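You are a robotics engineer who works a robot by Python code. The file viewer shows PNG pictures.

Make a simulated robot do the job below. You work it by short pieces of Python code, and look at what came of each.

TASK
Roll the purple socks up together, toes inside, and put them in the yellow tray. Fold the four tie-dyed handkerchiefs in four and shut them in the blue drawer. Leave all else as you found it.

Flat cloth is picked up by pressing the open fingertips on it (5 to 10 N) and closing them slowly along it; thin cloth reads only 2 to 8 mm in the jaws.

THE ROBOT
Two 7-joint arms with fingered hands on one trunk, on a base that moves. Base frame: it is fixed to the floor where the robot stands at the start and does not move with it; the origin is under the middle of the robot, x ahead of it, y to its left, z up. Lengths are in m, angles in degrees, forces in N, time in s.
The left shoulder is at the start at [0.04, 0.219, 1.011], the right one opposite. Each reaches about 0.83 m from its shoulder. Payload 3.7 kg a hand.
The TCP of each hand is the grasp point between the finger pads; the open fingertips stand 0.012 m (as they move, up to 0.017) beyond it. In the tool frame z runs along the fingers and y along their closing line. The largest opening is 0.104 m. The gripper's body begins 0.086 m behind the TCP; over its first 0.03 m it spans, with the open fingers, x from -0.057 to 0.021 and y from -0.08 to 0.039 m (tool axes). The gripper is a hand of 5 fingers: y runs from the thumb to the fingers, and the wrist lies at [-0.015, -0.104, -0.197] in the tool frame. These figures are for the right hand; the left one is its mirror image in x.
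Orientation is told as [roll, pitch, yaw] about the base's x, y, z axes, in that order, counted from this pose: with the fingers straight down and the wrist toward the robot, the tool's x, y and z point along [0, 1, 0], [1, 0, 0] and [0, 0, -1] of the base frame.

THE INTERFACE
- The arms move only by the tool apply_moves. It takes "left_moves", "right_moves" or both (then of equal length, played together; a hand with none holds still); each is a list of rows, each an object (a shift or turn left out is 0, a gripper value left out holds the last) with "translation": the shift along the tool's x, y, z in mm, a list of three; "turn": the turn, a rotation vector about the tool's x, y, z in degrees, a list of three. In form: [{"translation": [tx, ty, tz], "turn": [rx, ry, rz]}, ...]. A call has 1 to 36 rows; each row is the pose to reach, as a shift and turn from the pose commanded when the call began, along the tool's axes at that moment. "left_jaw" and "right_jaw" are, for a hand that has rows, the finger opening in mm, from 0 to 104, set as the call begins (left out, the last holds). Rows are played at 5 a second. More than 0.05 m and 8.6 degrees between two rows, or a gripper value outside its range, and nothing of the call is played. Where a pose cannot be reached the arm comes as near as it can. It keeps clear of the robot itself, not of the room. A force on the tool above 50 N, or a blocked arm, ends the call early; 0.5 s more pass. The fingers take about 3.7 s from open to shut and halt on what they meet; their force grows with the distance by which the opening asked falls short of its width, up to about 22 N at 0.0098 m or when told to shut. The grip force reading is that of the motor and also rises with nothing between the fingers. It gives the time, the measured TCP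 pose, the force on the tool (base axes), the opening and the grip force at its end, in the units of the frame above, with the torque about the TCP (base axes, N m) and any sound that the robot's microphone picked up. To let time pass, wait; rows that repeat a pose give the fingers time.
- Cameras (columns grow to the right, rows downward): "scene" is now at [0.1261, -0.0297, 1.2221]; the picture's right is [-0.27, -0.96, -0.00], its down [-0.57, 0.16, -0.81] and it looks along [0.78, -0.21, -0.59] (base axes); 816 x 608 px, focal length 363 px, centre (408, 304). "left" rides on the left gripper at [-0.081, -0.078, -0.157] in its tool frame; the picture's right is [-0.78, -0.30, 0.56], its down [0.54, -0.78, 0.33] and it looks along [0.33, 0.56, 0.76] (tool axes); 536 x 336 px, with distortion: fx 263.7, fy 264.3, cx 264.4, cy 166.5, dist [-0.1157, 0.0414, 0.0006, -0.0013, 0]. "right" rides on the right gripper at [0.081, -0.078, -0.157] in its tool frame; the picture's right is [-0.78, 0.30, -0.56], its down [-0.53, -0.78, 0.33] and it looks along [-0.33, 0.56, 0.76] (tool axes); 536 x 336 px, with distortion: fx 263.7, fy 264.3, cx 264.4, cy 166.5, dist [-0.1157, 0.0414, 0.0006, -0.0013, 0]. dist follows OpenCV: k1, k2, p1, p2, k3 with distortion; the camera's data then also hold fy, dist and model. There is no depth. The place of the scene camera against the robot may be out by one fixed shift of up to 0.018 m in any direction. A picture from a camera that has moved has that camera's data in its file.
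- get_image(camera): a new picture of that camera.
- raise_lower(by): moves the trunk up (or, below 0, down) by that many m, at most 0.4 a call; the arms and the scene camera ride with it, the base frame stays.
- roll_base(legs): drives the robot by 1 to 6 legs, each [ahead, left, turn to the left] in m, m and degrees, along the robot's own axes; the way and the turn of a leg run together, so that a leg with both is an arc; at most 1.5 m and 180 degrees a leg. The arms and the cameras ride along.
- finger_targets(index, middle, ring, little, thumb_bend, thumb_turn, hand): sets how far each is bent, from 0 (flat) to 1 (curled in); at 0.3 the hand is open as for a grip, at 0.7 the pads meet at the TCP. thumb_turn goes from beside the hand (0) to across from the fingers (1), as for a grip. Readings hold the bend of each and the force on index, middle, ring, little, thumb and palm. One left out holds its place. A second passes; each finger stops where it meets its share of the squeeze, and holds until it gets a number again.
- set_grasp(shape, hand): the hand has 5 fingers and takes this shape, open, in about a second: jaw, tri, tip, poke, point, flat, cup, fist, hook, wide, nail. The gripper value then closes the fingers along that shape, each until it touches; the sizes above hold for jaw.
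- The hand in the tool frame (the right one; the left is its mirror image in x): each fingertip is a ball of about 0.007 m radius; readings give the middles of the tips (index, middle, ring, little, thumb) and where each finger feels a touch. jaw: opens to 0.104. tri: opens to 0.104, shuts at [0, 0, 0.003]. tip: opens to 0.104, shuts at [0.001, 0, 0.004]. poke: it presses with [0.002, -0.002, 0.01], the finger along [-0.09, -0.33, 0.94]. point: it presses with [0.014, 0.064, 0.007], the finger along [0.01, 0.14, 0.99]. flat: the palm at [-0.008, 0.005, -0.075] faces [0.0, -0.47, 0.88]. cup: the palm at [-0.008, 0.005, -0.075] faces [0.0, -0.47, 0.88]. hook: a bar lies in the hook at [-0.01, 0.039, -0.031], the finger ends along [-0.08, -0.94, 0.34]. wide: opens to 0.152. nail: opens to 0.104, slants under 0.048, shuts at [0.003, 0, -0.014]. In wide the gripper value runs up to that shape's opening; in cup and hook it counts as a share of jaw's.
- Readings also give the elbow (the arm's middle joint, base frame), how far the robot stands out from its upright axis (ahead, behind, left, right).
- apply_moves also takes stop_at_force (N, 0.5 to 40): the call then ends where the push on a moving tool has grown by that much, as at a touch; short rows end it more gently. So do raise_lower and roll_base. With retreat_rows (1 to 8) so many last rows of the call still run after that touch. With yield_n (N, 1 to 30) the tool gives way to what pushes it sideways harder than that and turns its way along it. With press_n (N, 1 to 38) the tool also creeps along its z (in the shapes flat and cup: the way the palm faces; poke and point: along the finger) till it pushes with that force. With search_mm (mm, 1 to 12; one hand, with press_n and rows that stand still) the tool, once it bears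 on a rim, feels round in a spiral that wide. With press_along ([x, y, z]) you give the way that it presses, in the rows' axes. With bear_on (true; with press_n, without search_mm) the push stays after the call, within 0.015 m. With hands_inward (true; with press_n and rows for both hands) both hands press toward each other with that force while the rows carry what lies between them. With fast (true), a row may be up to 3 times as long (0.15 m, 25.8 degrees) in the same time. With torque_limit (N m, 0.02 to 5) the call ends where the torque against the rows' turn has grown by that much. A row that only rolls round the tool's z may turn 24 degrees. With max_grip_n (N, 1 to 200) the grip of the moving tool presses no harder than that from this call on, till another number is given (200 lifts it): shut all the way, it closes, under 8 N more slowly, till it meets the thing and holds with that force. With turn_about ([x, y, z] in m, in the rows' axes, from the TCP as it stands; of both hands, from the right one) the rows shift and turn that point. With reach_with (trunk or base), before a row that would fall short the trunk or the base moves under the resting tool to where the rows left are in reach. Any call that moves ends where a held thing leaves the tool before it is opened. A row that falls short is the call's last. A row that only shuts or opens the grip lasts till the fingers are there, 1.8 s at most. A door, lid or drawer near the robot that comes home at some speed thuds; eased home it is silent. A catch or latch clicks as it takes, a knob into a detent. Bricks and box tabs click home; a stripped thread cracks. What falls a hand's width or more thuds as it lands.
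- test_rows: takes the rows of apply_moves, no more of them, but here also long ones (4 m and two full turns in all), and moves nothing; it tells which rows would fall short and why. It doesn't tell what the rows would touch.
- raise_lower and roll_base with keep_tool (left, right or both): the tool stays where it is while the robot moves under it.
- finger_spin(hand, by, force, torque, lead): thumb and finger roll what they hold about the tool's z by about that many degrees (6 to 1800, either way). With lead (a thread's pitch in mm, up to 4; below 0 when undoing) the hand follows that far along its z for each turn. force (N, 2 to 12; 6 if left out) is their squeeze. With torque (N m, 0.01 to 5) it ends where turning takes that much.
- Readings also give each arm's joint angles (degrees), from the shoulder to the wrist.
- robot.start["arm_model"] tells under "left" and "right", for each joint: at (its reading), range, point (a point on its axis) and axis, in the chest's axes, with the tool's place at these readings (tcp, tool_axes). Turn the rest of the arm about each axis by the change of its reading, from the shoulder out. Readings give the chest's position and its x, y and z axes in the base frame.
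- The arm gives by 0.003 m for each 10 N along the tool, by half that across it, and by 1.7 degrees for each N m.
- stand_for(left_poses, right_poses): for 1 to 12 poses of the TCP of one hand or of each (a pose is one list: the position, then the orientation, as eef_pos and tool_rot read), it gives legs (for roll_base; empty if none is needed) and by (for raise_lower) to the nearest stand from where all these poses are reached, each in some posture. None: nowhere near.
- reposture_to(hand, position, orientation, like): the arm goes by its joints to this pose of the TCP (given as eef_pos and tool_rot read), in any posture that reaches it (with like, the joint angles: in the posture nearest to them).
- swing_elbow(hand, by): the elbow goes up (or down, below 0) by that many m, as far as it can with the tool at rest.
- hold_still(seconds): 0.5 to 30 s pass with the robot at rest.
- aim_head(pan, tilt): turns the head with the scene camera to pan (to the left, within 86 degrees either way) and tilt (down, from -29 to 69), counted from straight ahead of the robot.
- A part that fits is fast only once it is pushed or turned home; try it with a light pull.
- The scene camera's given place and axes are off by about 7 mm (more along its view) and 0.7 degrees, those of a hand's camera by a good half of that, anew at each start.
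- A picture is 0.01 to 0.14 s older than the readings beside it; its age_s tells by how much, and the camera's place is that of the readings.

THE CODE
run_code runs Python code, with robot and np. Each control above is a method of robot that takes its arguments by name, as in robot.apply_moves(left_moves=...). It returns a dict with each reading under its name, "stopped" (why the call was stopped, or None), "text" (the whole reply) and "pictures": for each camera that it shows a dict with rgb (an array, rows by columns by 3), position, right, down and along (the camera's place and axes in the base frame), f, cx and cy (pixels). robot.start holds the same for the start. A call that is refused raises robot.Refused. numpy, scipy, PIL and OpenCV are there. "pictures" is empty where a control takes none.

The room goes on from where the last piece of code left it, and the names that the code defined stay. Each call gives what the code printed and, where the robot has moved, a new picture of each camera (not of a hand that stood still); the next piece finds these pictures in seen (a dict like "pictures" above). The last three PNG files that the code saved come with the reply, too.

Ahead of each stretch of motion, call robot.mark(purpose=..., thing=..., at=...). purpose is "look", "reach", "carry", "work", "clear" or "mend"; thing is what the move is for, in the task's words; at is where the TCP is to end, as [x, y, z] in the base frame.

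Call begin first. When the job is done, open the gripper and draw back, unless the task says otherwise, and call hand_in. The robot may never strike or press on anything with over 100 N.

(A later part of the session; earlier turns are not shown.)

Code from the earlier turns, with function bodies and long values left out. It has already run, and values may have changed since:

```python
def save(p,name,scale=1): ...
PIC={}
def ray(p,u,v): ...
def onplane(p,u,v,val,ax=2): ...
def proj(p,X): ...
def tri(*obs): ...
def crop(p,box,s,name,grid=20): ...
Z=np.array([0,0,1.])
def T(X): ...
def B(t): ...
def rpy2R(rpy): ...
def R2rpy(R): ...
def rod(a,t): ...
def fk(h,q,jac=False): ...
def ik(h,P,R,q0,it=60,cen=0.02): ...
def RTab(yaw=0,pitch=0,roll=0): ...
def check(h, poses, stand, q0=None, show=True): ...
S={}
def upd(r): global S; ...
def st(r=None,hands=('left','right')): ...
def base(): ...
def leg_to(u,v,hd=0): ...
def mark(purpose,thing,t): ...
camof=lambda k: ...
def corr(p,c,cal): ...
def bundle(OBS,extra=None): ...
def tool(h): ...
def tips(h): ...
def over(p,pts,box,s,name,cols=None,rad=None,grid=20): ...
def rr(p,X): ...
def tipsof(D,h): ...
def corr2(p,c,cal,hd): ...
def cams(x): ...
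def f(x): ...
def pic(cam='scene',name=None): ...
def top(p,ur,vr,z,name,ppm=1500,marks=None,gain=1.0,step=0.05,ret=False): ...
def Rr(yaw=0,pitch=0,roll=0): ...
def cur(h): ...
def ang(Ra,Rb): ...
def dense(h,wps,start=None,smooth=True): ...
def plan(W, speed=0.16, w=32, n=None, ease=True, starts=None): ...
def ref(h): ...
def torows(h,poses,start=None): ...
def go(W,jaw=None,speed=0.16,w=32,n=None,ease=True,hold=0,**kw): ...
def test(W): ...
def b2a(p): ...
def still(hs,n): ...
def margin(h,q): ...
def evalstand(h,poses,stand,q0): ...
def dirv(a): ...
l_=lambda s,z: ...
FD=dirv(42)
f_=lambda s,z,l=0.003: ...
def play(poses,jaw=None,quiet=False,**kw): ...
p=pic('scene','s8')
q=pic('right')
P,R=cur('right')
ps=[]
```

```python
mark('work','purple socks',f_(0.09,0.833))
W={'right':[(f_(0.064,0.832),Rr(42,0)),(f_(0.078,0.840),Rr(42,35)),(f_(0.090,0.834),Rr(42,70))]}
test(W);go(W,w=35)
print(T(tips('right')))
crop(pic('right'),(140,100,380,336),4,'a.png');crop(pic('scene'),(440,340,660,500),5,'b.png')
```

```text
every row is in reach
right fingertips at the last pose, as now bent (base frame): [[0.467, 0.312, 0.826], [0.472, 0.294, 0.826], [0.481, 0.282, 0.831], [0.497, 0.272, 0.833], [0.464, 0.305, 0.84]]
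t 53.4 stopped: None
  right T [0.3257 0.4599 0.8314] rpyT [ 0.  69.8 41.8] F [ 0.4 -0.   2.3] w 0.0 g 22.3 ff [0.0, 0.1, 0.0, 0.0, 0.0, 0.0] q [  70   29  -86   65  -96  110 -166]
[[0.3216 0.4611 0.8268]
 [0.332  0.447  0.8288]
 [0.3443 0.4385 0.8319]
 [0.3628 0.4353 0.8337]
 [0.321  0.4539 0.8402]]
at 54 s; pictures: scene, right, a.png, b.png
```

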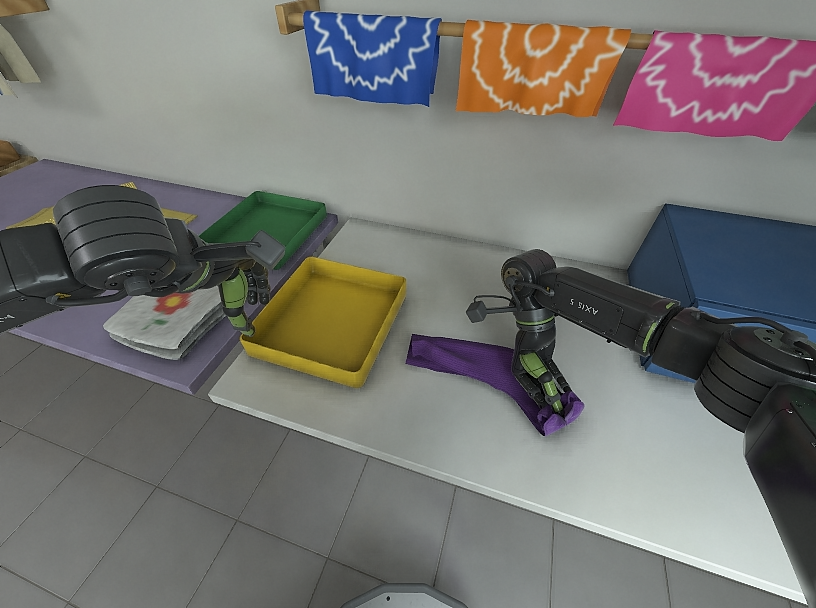

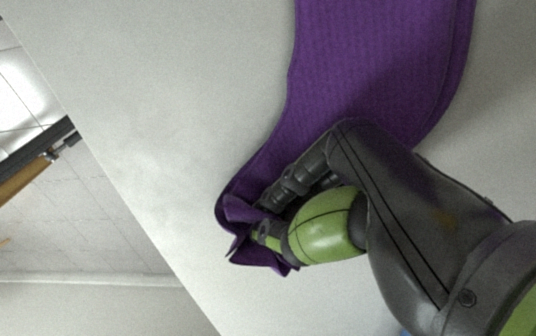

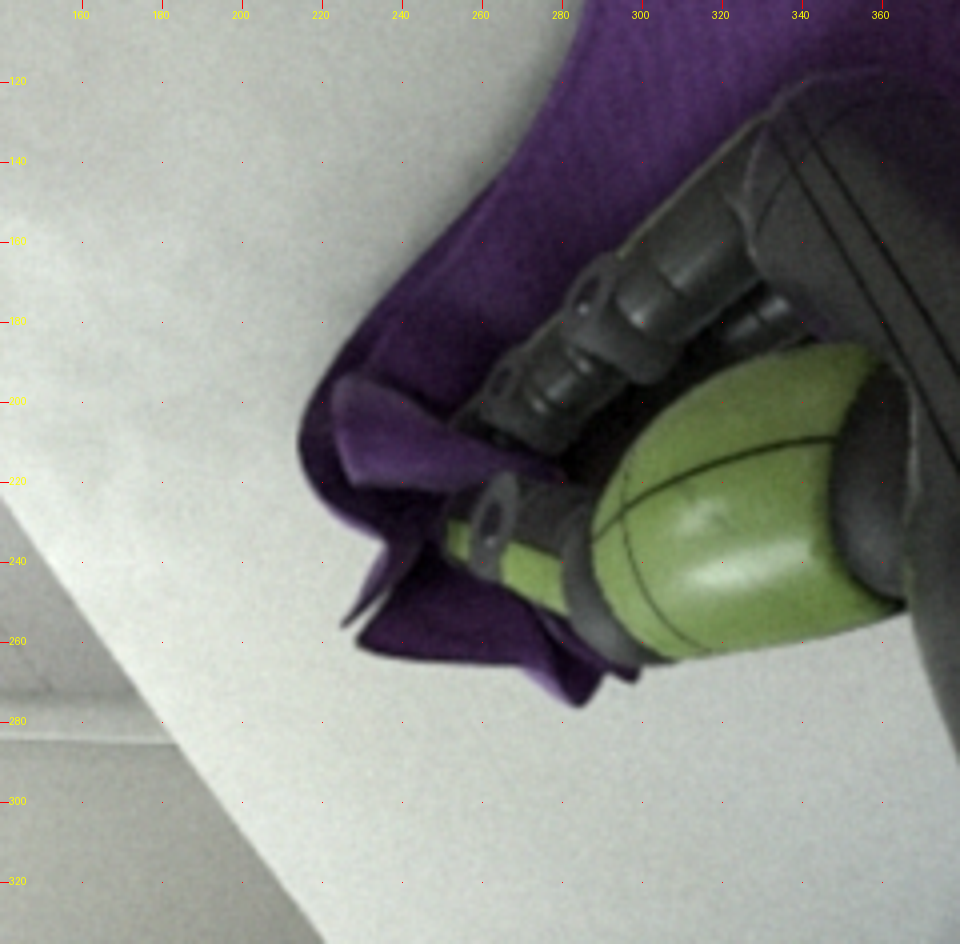

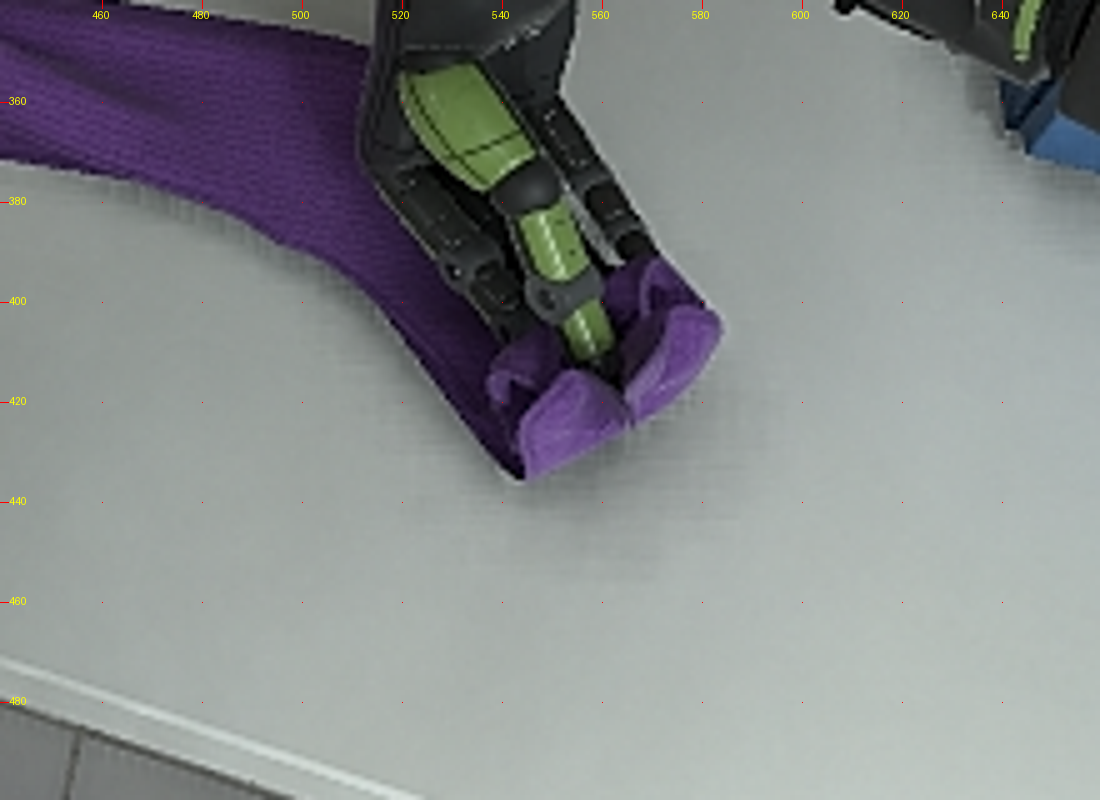

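```python
mark('work','purple socks',f_(0.108,0.835))
go({'right':[(f_(0.108,0.8355),Rr(42,66))]},n=3,quiet=True)
mark('clear','purple socks',f_(0.15,0.87))
go({'right':[(f_(0.106,0.841),Rr(42,64))]},jaw={'right':14},n=3,quiet=True)
go({'right':[(f_(0.135,0.848),Rr(42,58)),(f_(0.14,0.875),Rr(42,30)),(f_(0.11,0.885),Rr(42,0))]},speed=0.09,w=40)
crop(pic('right'),(100,100,380,336),4,'a.png');crop(pic('scene'),(440,340,660,500),5,'b.png')
```

```text
>> ['stopped in row 11 (right hand): the held thing left the tool; the commanded pose is now the measured one']
t 58.6 stopped: stopped in row 11 (right hand): the held thing left the tool; the commanded pose is now the measured one
  right T [0.34   0.4716 0.8811] rpyT [-0.2  0.  41.6] F [-0.2  0.  -0.4] w 0.0118 g 0.1 ff [0.0, 0.0, 0.1, 0.1, 0.0, 0.1] q [  65   71  -80  126 -127   54 -140]
at 59 s; pictures: scene, right, a.png, b.png
```

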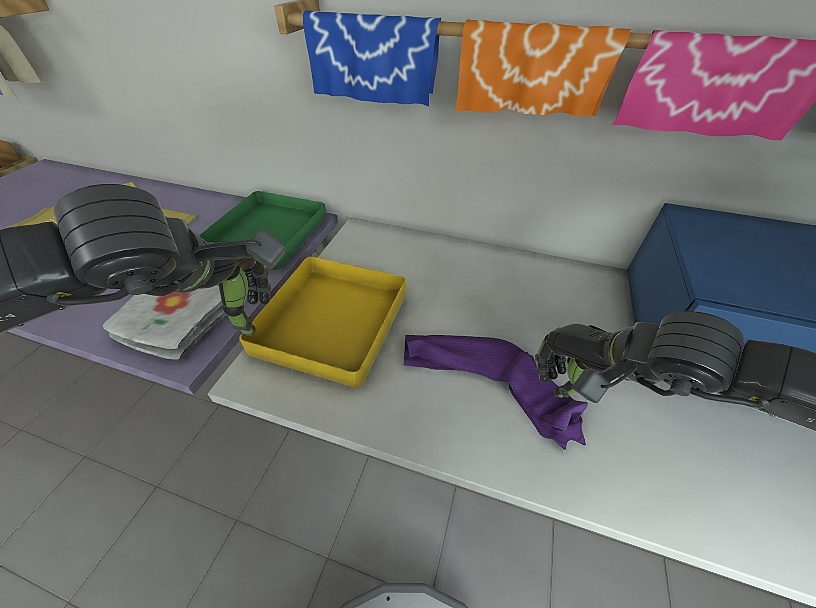

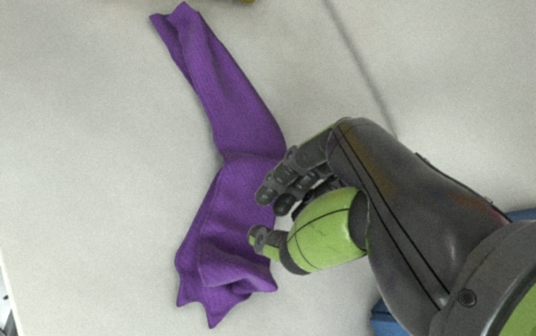

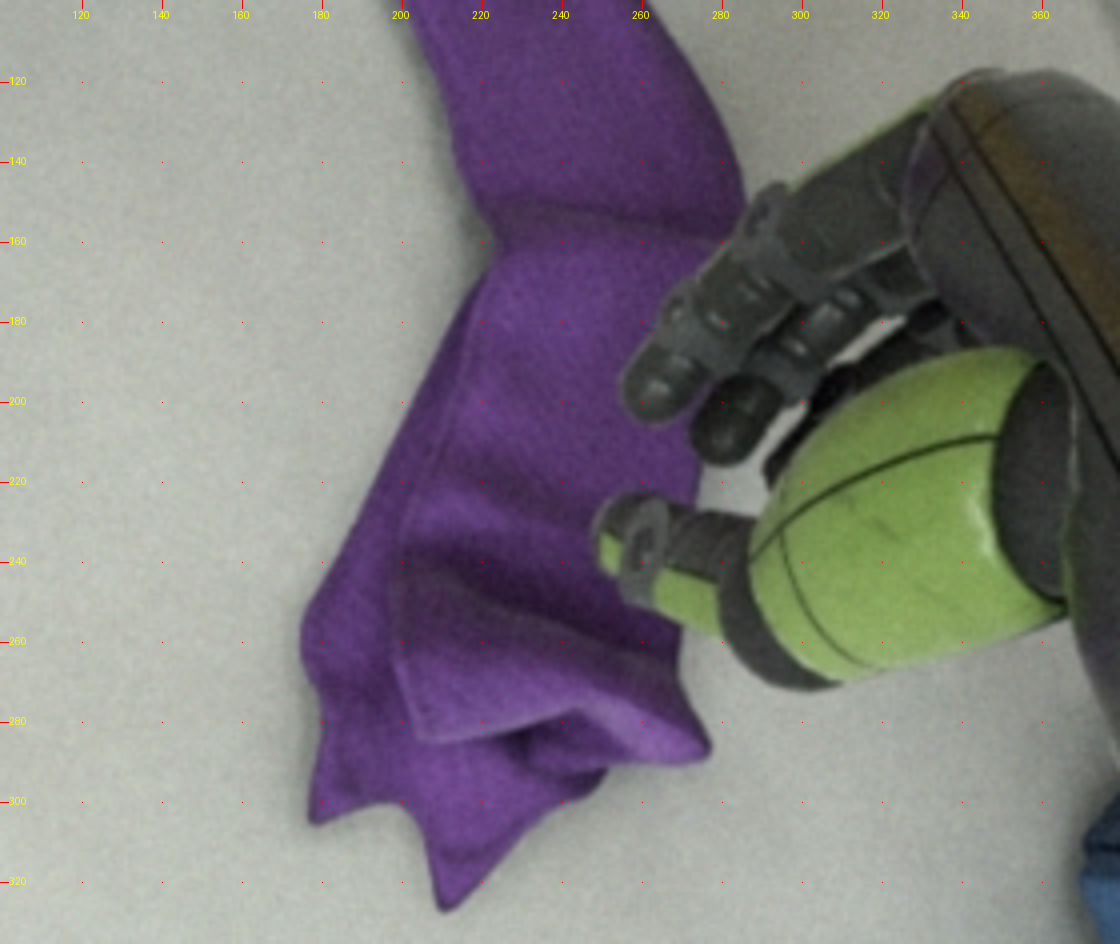

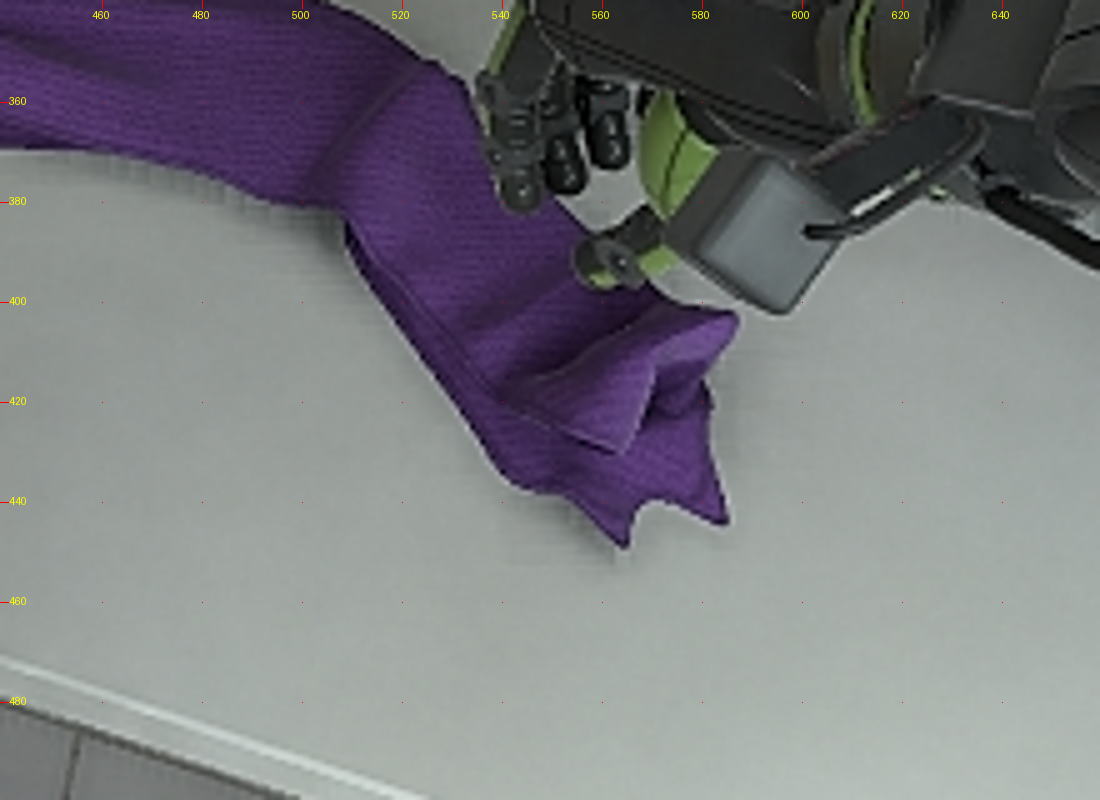

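```python
print(S['text'][:600])
p=pic('scene','s9');q=pic('right','r9')
top(p,(0.2,0.5),(0.36,0.78),0.806,'a.png',ppm=3000,step=0.02,marks=T(tips('right')))
top(q,(0.2,0.5),(0.36,0.78),0.806,'b.png',ppm=3000,step=0.02,marks=T(tips('right')))
for a,b in [((564.5,449.5),(178,305.5)),((585,444.5),(211,327)),((564,430),(205,285)),((587,403),(277,287))]: 
    X,e=tri((p,*a),(q,*b));print(T(X),e)
```

```text
t: 58.6
left_eef_pos: [0.5443, 0.7474, 1.0007]
left_tool_rot: [-0.1, -0.6, -2.6]
left_wrist_force: [-0.5, 0.0, 0.1]
left_torque: [0.03, -0.07, 0.0]
left_width: 0.0399
left_gripper_force: 0.1
left_shape: jaw
left_bend: [0.54, 0.54, 0.55, 0.55, 0.55, 1.0]
left_finger forces: [0.0, 0.0, 0.0, 0.0, 0.1, 0.1]
left_fingertips: [[-0.0065, 0.0271, 0.0034], [0.0108, 0.028, 0.0036], [0.0282, 0.0279, 0.0], [0.0421, 0.0306, -0.012], [-0.0007, -0.0283, 0.0041]]
left_joint angles: [80.0, 57.0, -70.3, 126.4, -122.6, 87.6, -113.6]
left_elbow: [0.33, 1.034, 1.1351]
right_eef_pos: [0.4892, 0.3142, 0.8811]
right_
[0.2827 0.429  0.7915] [0.0007, 0.0007]
[0.3017 0.3979 0.7915] [0.0008, 0.0008]
[0.3041 0.4369 0.8118] [0.0002, 0.0002]
[0.3825 0.3929 0.7892] [0.0011, 0.0011]
at 59 s; pictures: a.png, b.png
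```

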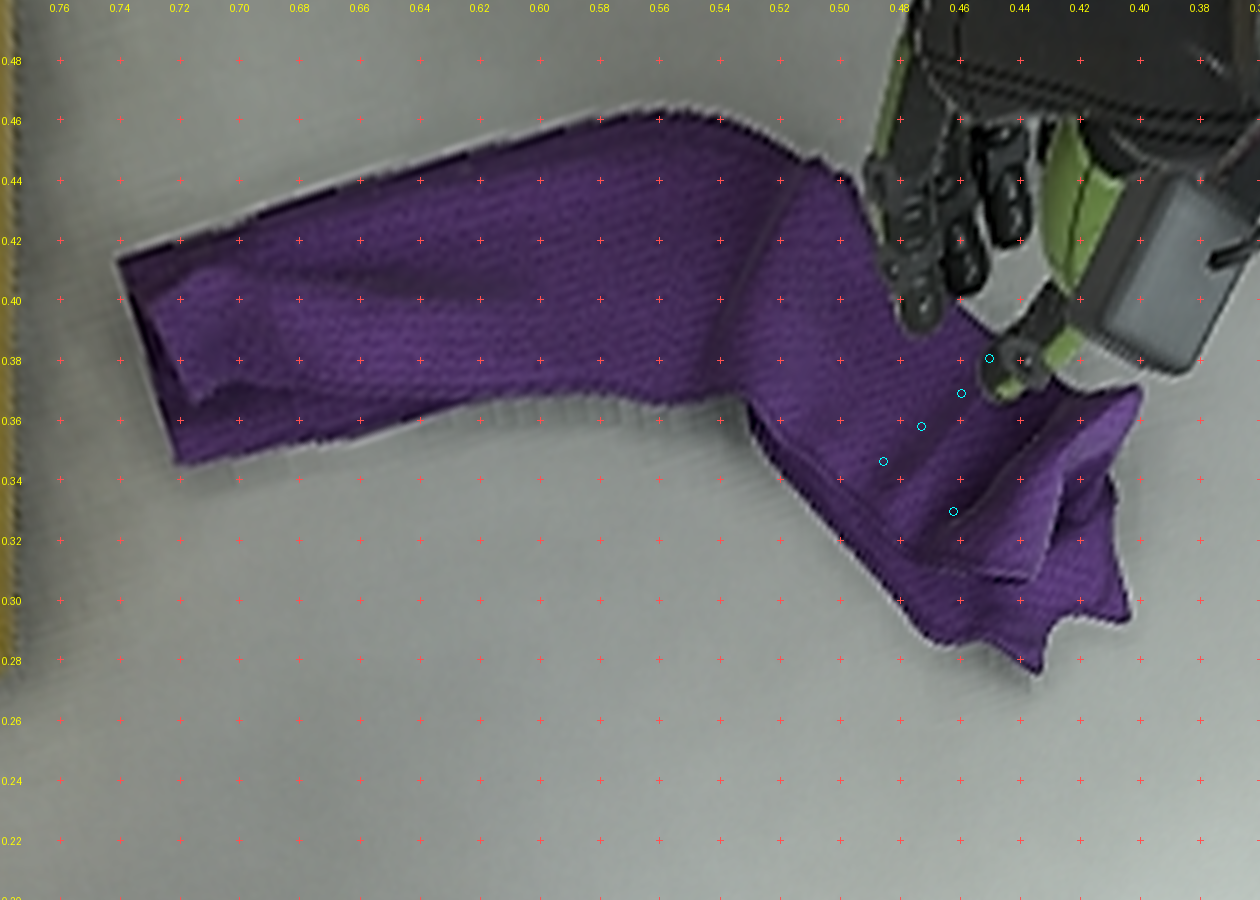

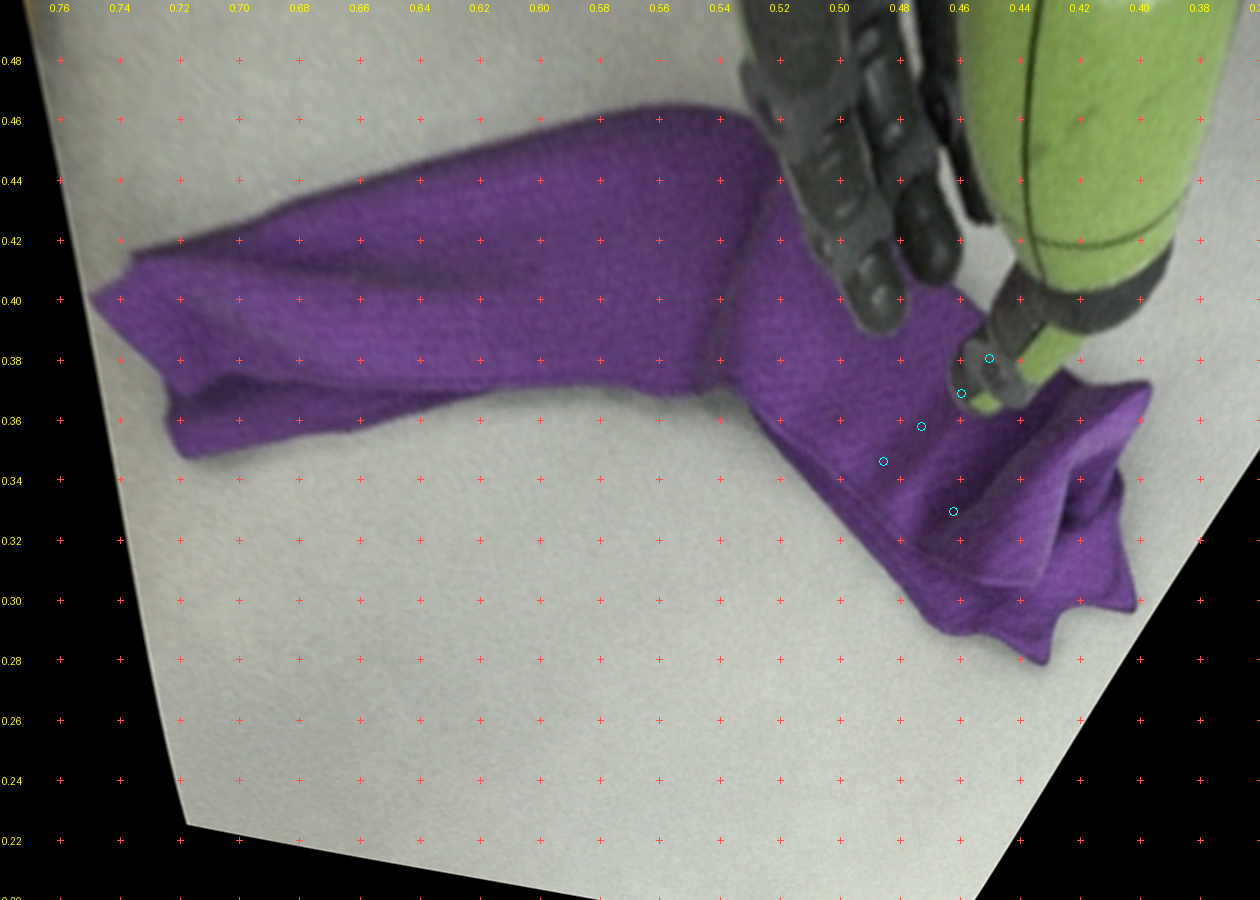

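```python
toe=np.array([0.295,0.421,0]);FD=dirv(40);FL=dirv(130)
mark('mend','purple socks',f_(0.033,0.818))
go({'right':[(f_(0.036,0.855),Rr(41,-5)),(f_(0.034,0.823),Rr(40,-7))]},jaw={'right':43},speed=0.06,quiet=True)
play(still(['right'],5),press_n=7)
q=pic('right');top(q,(0.22,0.42),(0.37,0.57),0.804,'a.png',ppm=4000,step=0.02,marks=T(tips('right')))
```

```text
t 62.9 stopped: None
  right T [0.3197 0.4474 0.818 ] rpyT [ 0.  -6.7 40. ] F [-0.5 -1.5  8.3] w 0.0426 g 0.1 ff [0.0, 0.0, 0.0, 0.0, 0.0, 0.1] q [  51   77  -82  127 -153   38 -125]
at 63 s; pictures: scene, right, a.png
```

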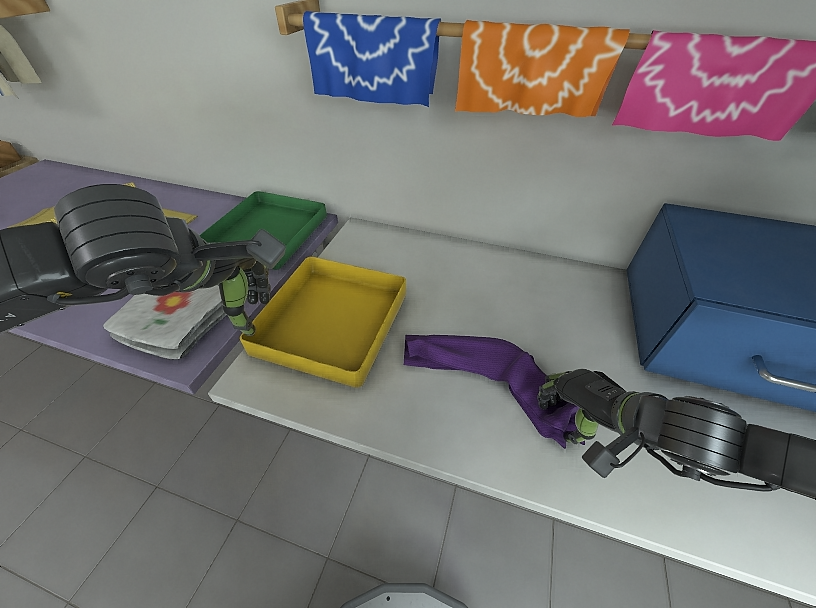

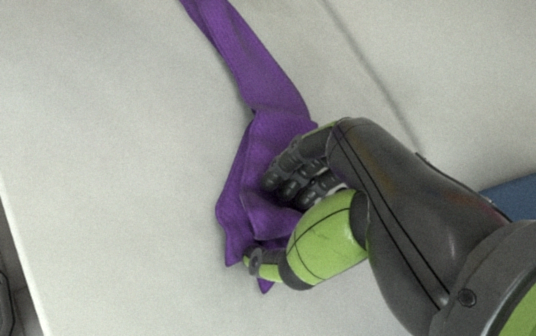

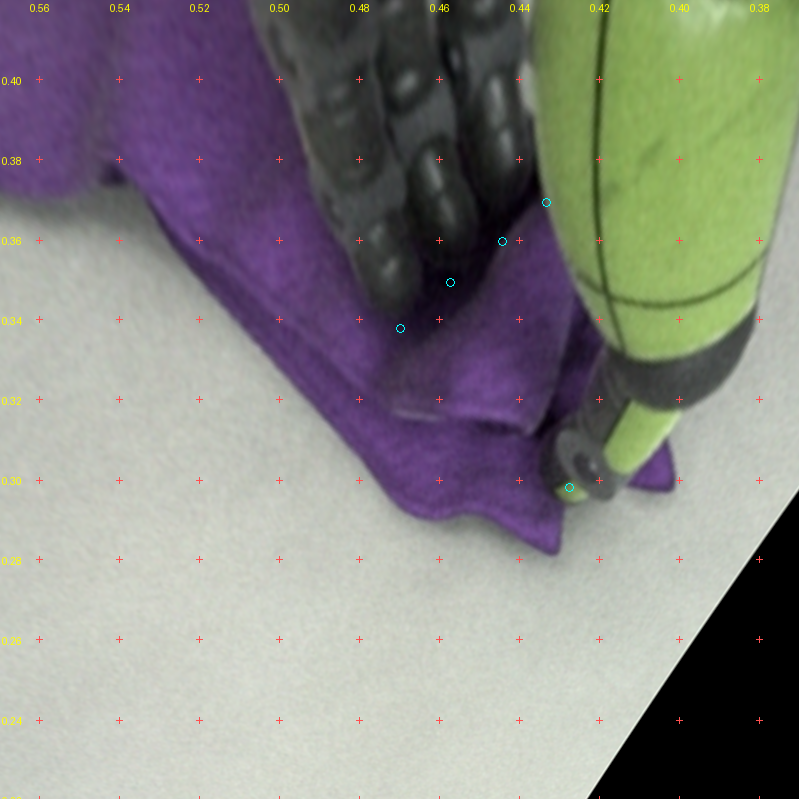

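```python
mark('work','purple socks',f_(0.05,0.817))
P,R=cur('right');ps=[]
for i in range(10):
    a=min(1,(i+1)/8);ps.append((P+FD*0.015*a-Z*0.0015*a,Rr(40,-6.7-7*a**1.5)))
play({'right':ps},jaw={'right':0},press_n=7)
P,R=cur('right')
go({'right':[(P-FD*0.012+Z*0.007,Rr(40,-8)),(P-FD*0.038+Z*0.010,Rr(40,0))]},speed=0.06)
p=pic('scene');top(p,(0.2,0.5),(0.36,0.78),0.806,'a.png',ppm=3000,step=0.02,marks=T(tips('right')))
crop(pic('right'),(140,100,380,336),4,'b.png')
```

```text
t 65.4 stopped: None
  right T [0.3311 0.4565 0.8185] rpyT [  0.2 -13.9  39.8] F [-0.6 -0.8  3.6] w 0.0 g 22.0 ff [0.0, 0.0, 0.0, 0.1, 0.1, 0.0] q [  30   76  -63  126 -164   34 -121]
t 66.6 stopped: None
  right T [0.3016 0.4318 0.8256] rpyT [-0.2  0.  40.1] F [ 0.2  0.2 -0.1] w 0.0 g 21.5 ff [0.0, 0.1, 0.1, 0.0, 0.1, 0.1] q [  36   78  -62  130 -140   47 -138]
at 67 s; pictures: scene, right, a.png, b.png
```

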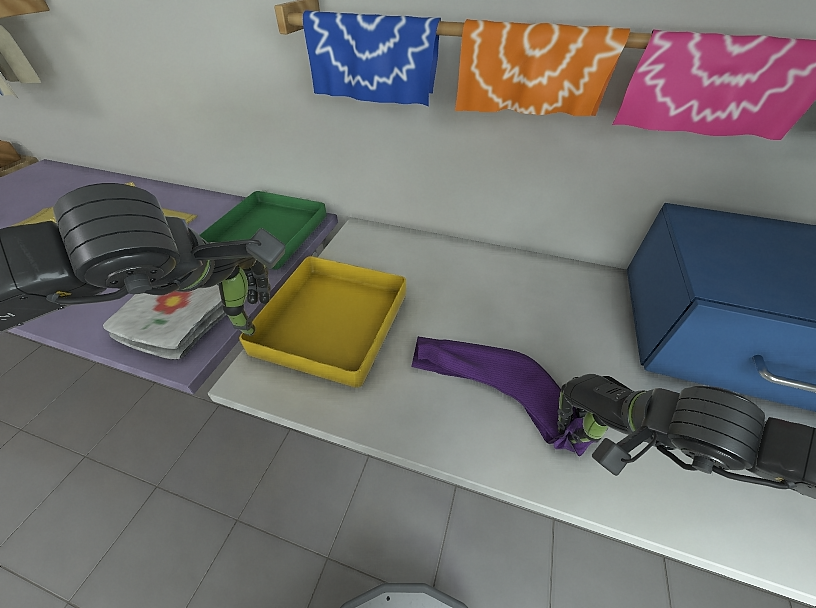

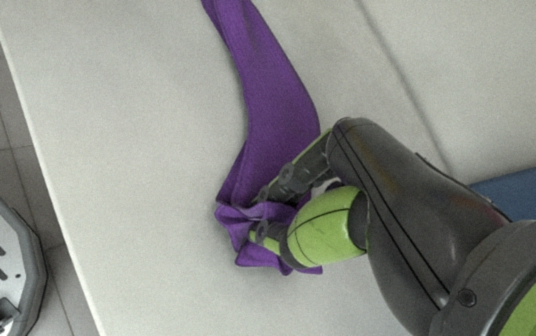

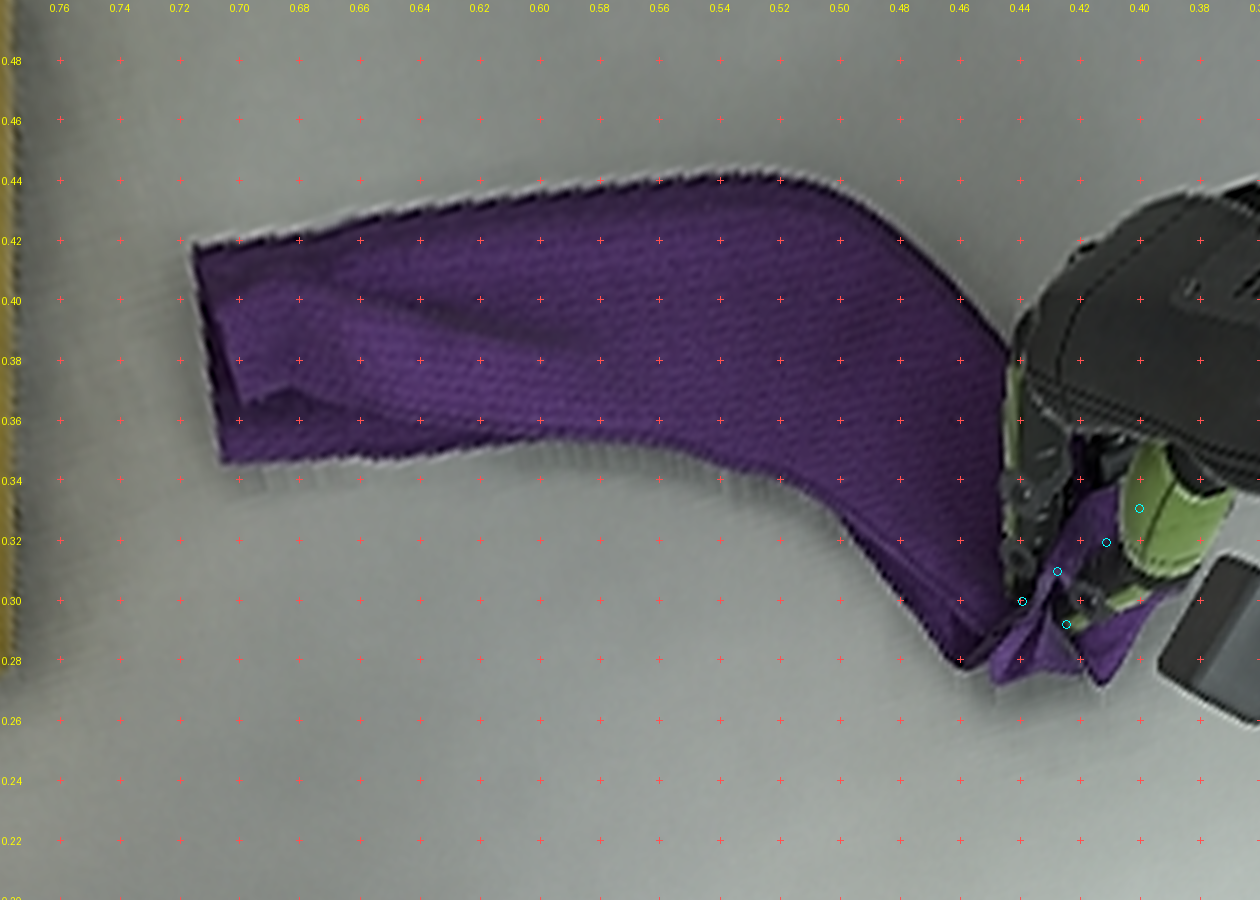

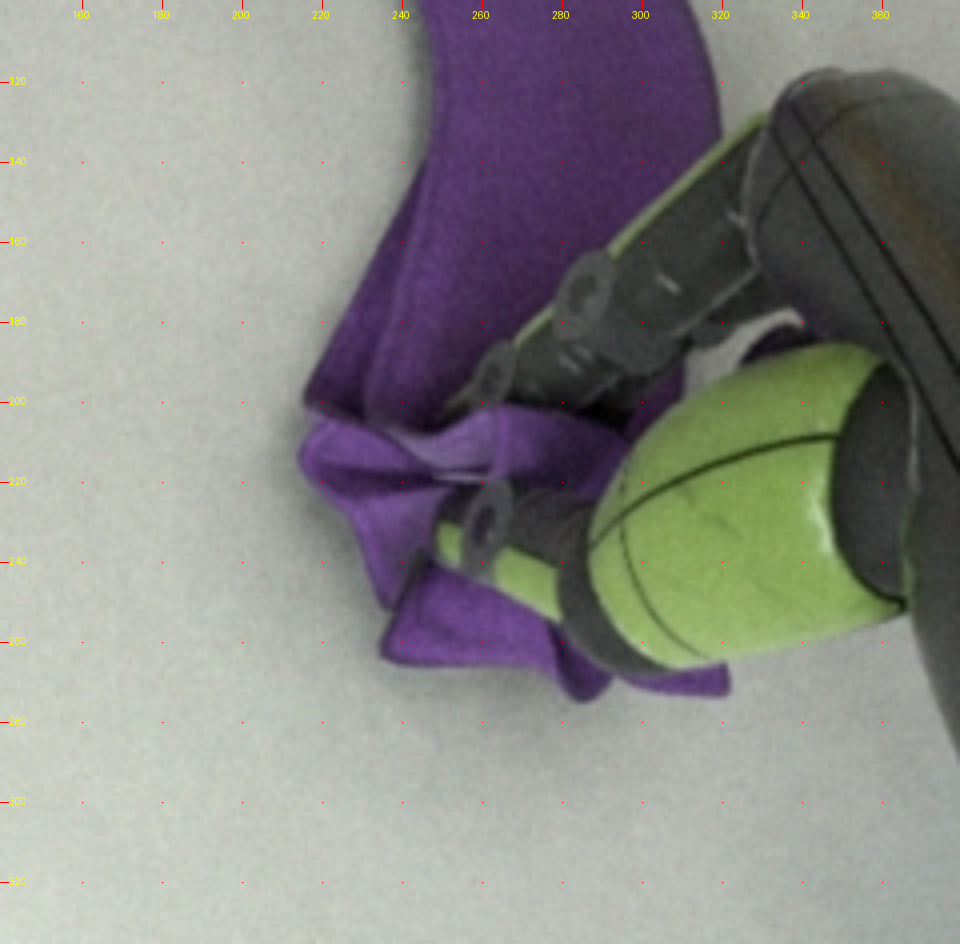

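```python
toe=cur('right')[0]*[1,1,0];FD=dirv(42);FL=dirv(132)
f_=lambda s,z,l=0.0: toe+FD*s+Z*z+FL*l
mark('work','purple socks',f_(0.072,0.836))
W={'right':[(f_(0.006,0.842),Rr(41,18)),(f_(0.036,0.852,0.002),Rr(42,40)),(f_(0.072,0.836,0.004),Rr(42,55))]}
test(W);go(W,w=30,speed=0.06)
crop(pic('right'),(140,100,380,336),4,'a.png');crop(pic('scene'),(440,320,660,480),5,'b.png')
```

```text
every row is in reach
right fingertips at the last pose, as now bent (base frame): [[0.501, 0.326, 0.829], [0.506, 0.312, 0.828], [0.514, 0.294, 0.834], [0.53, 0.283, 0.839], [0.495, 0.317, 0.841]]
t 70.0 stopped: None
  right T [0.3529 0.4827 0.8339] rpyT [-0.8 54.7 41.5] F [ 0.7 -0.5 -0.4] w 0.0 g 22.3 ff [0.0, 0.1, 0.1, 0.1, 0.1, 0.0] q [  70   32  -79   73 -102  102 -164]
at 70 s; pictures: scene, right, a.png, b.png
```

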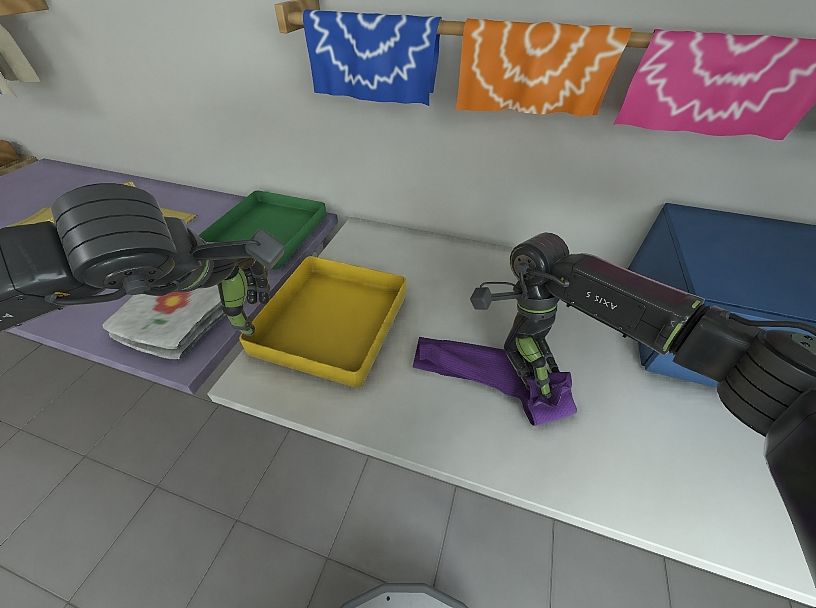

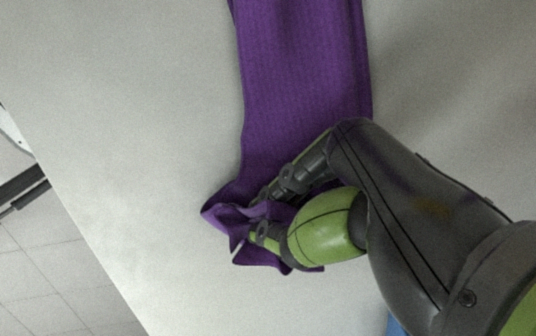

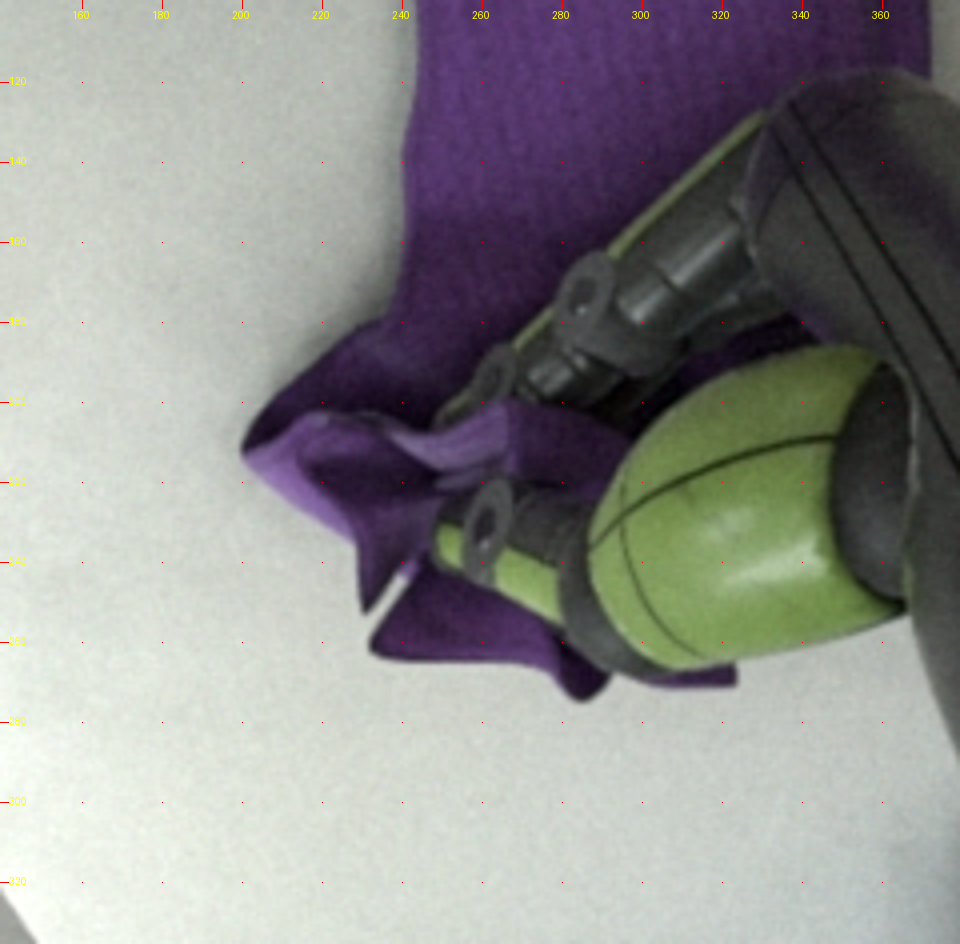

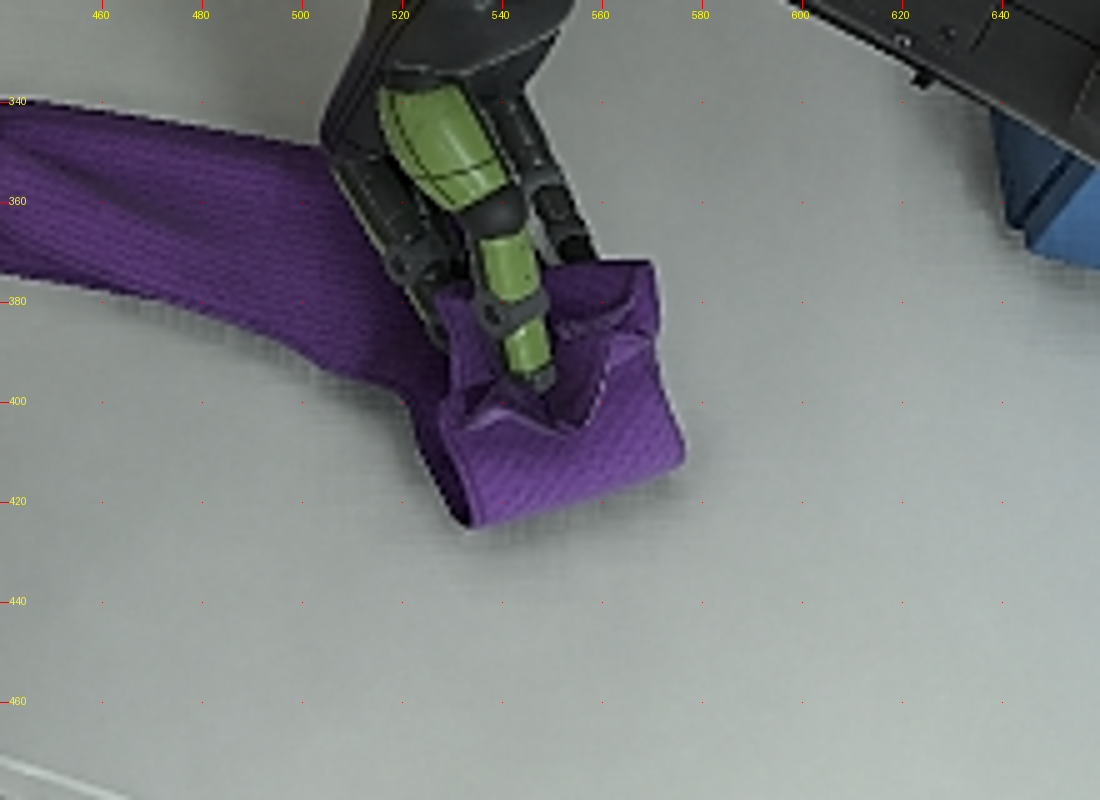

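```python
P,R=ref('right')
mark('clear','purple socks',P+FD*0.04+Z*0.03)
go({'right':[(P-R[:,1]*0.017+Z*0.001,R)]},jaw={'right':36},n=7,ease=False,quiet=True)
crop(pic('scene'),(440,320,660,480),5,'a.png')
P,R=ref('right')
go({'right':[(P+FD*0.022+Z*0.004,Rr(42,51)),(P+FD*0.038+Z*0.02,Rr(42,40))]},speed=0.05)
crop(pic('right'),(140,100,380,336),4,'b.png');crop(pic('scene'),(440,320,660,480),5,'c.png')
```

```text
t 73.4 stopped: None
  right T [0.3738 0.502  0.8694] rpyT [-0.2 39.6 42.1] F [ 1.1 -0.3 -0.2] w 0.0364 g 0.2 ff [0.0, 0.0, 0.0, 0.1, 0.0, 0.0] q [  74   39  -78   84 -102   93 -160]
at 73 s; pictures: scene, right, a.png, b.png, c.png
```

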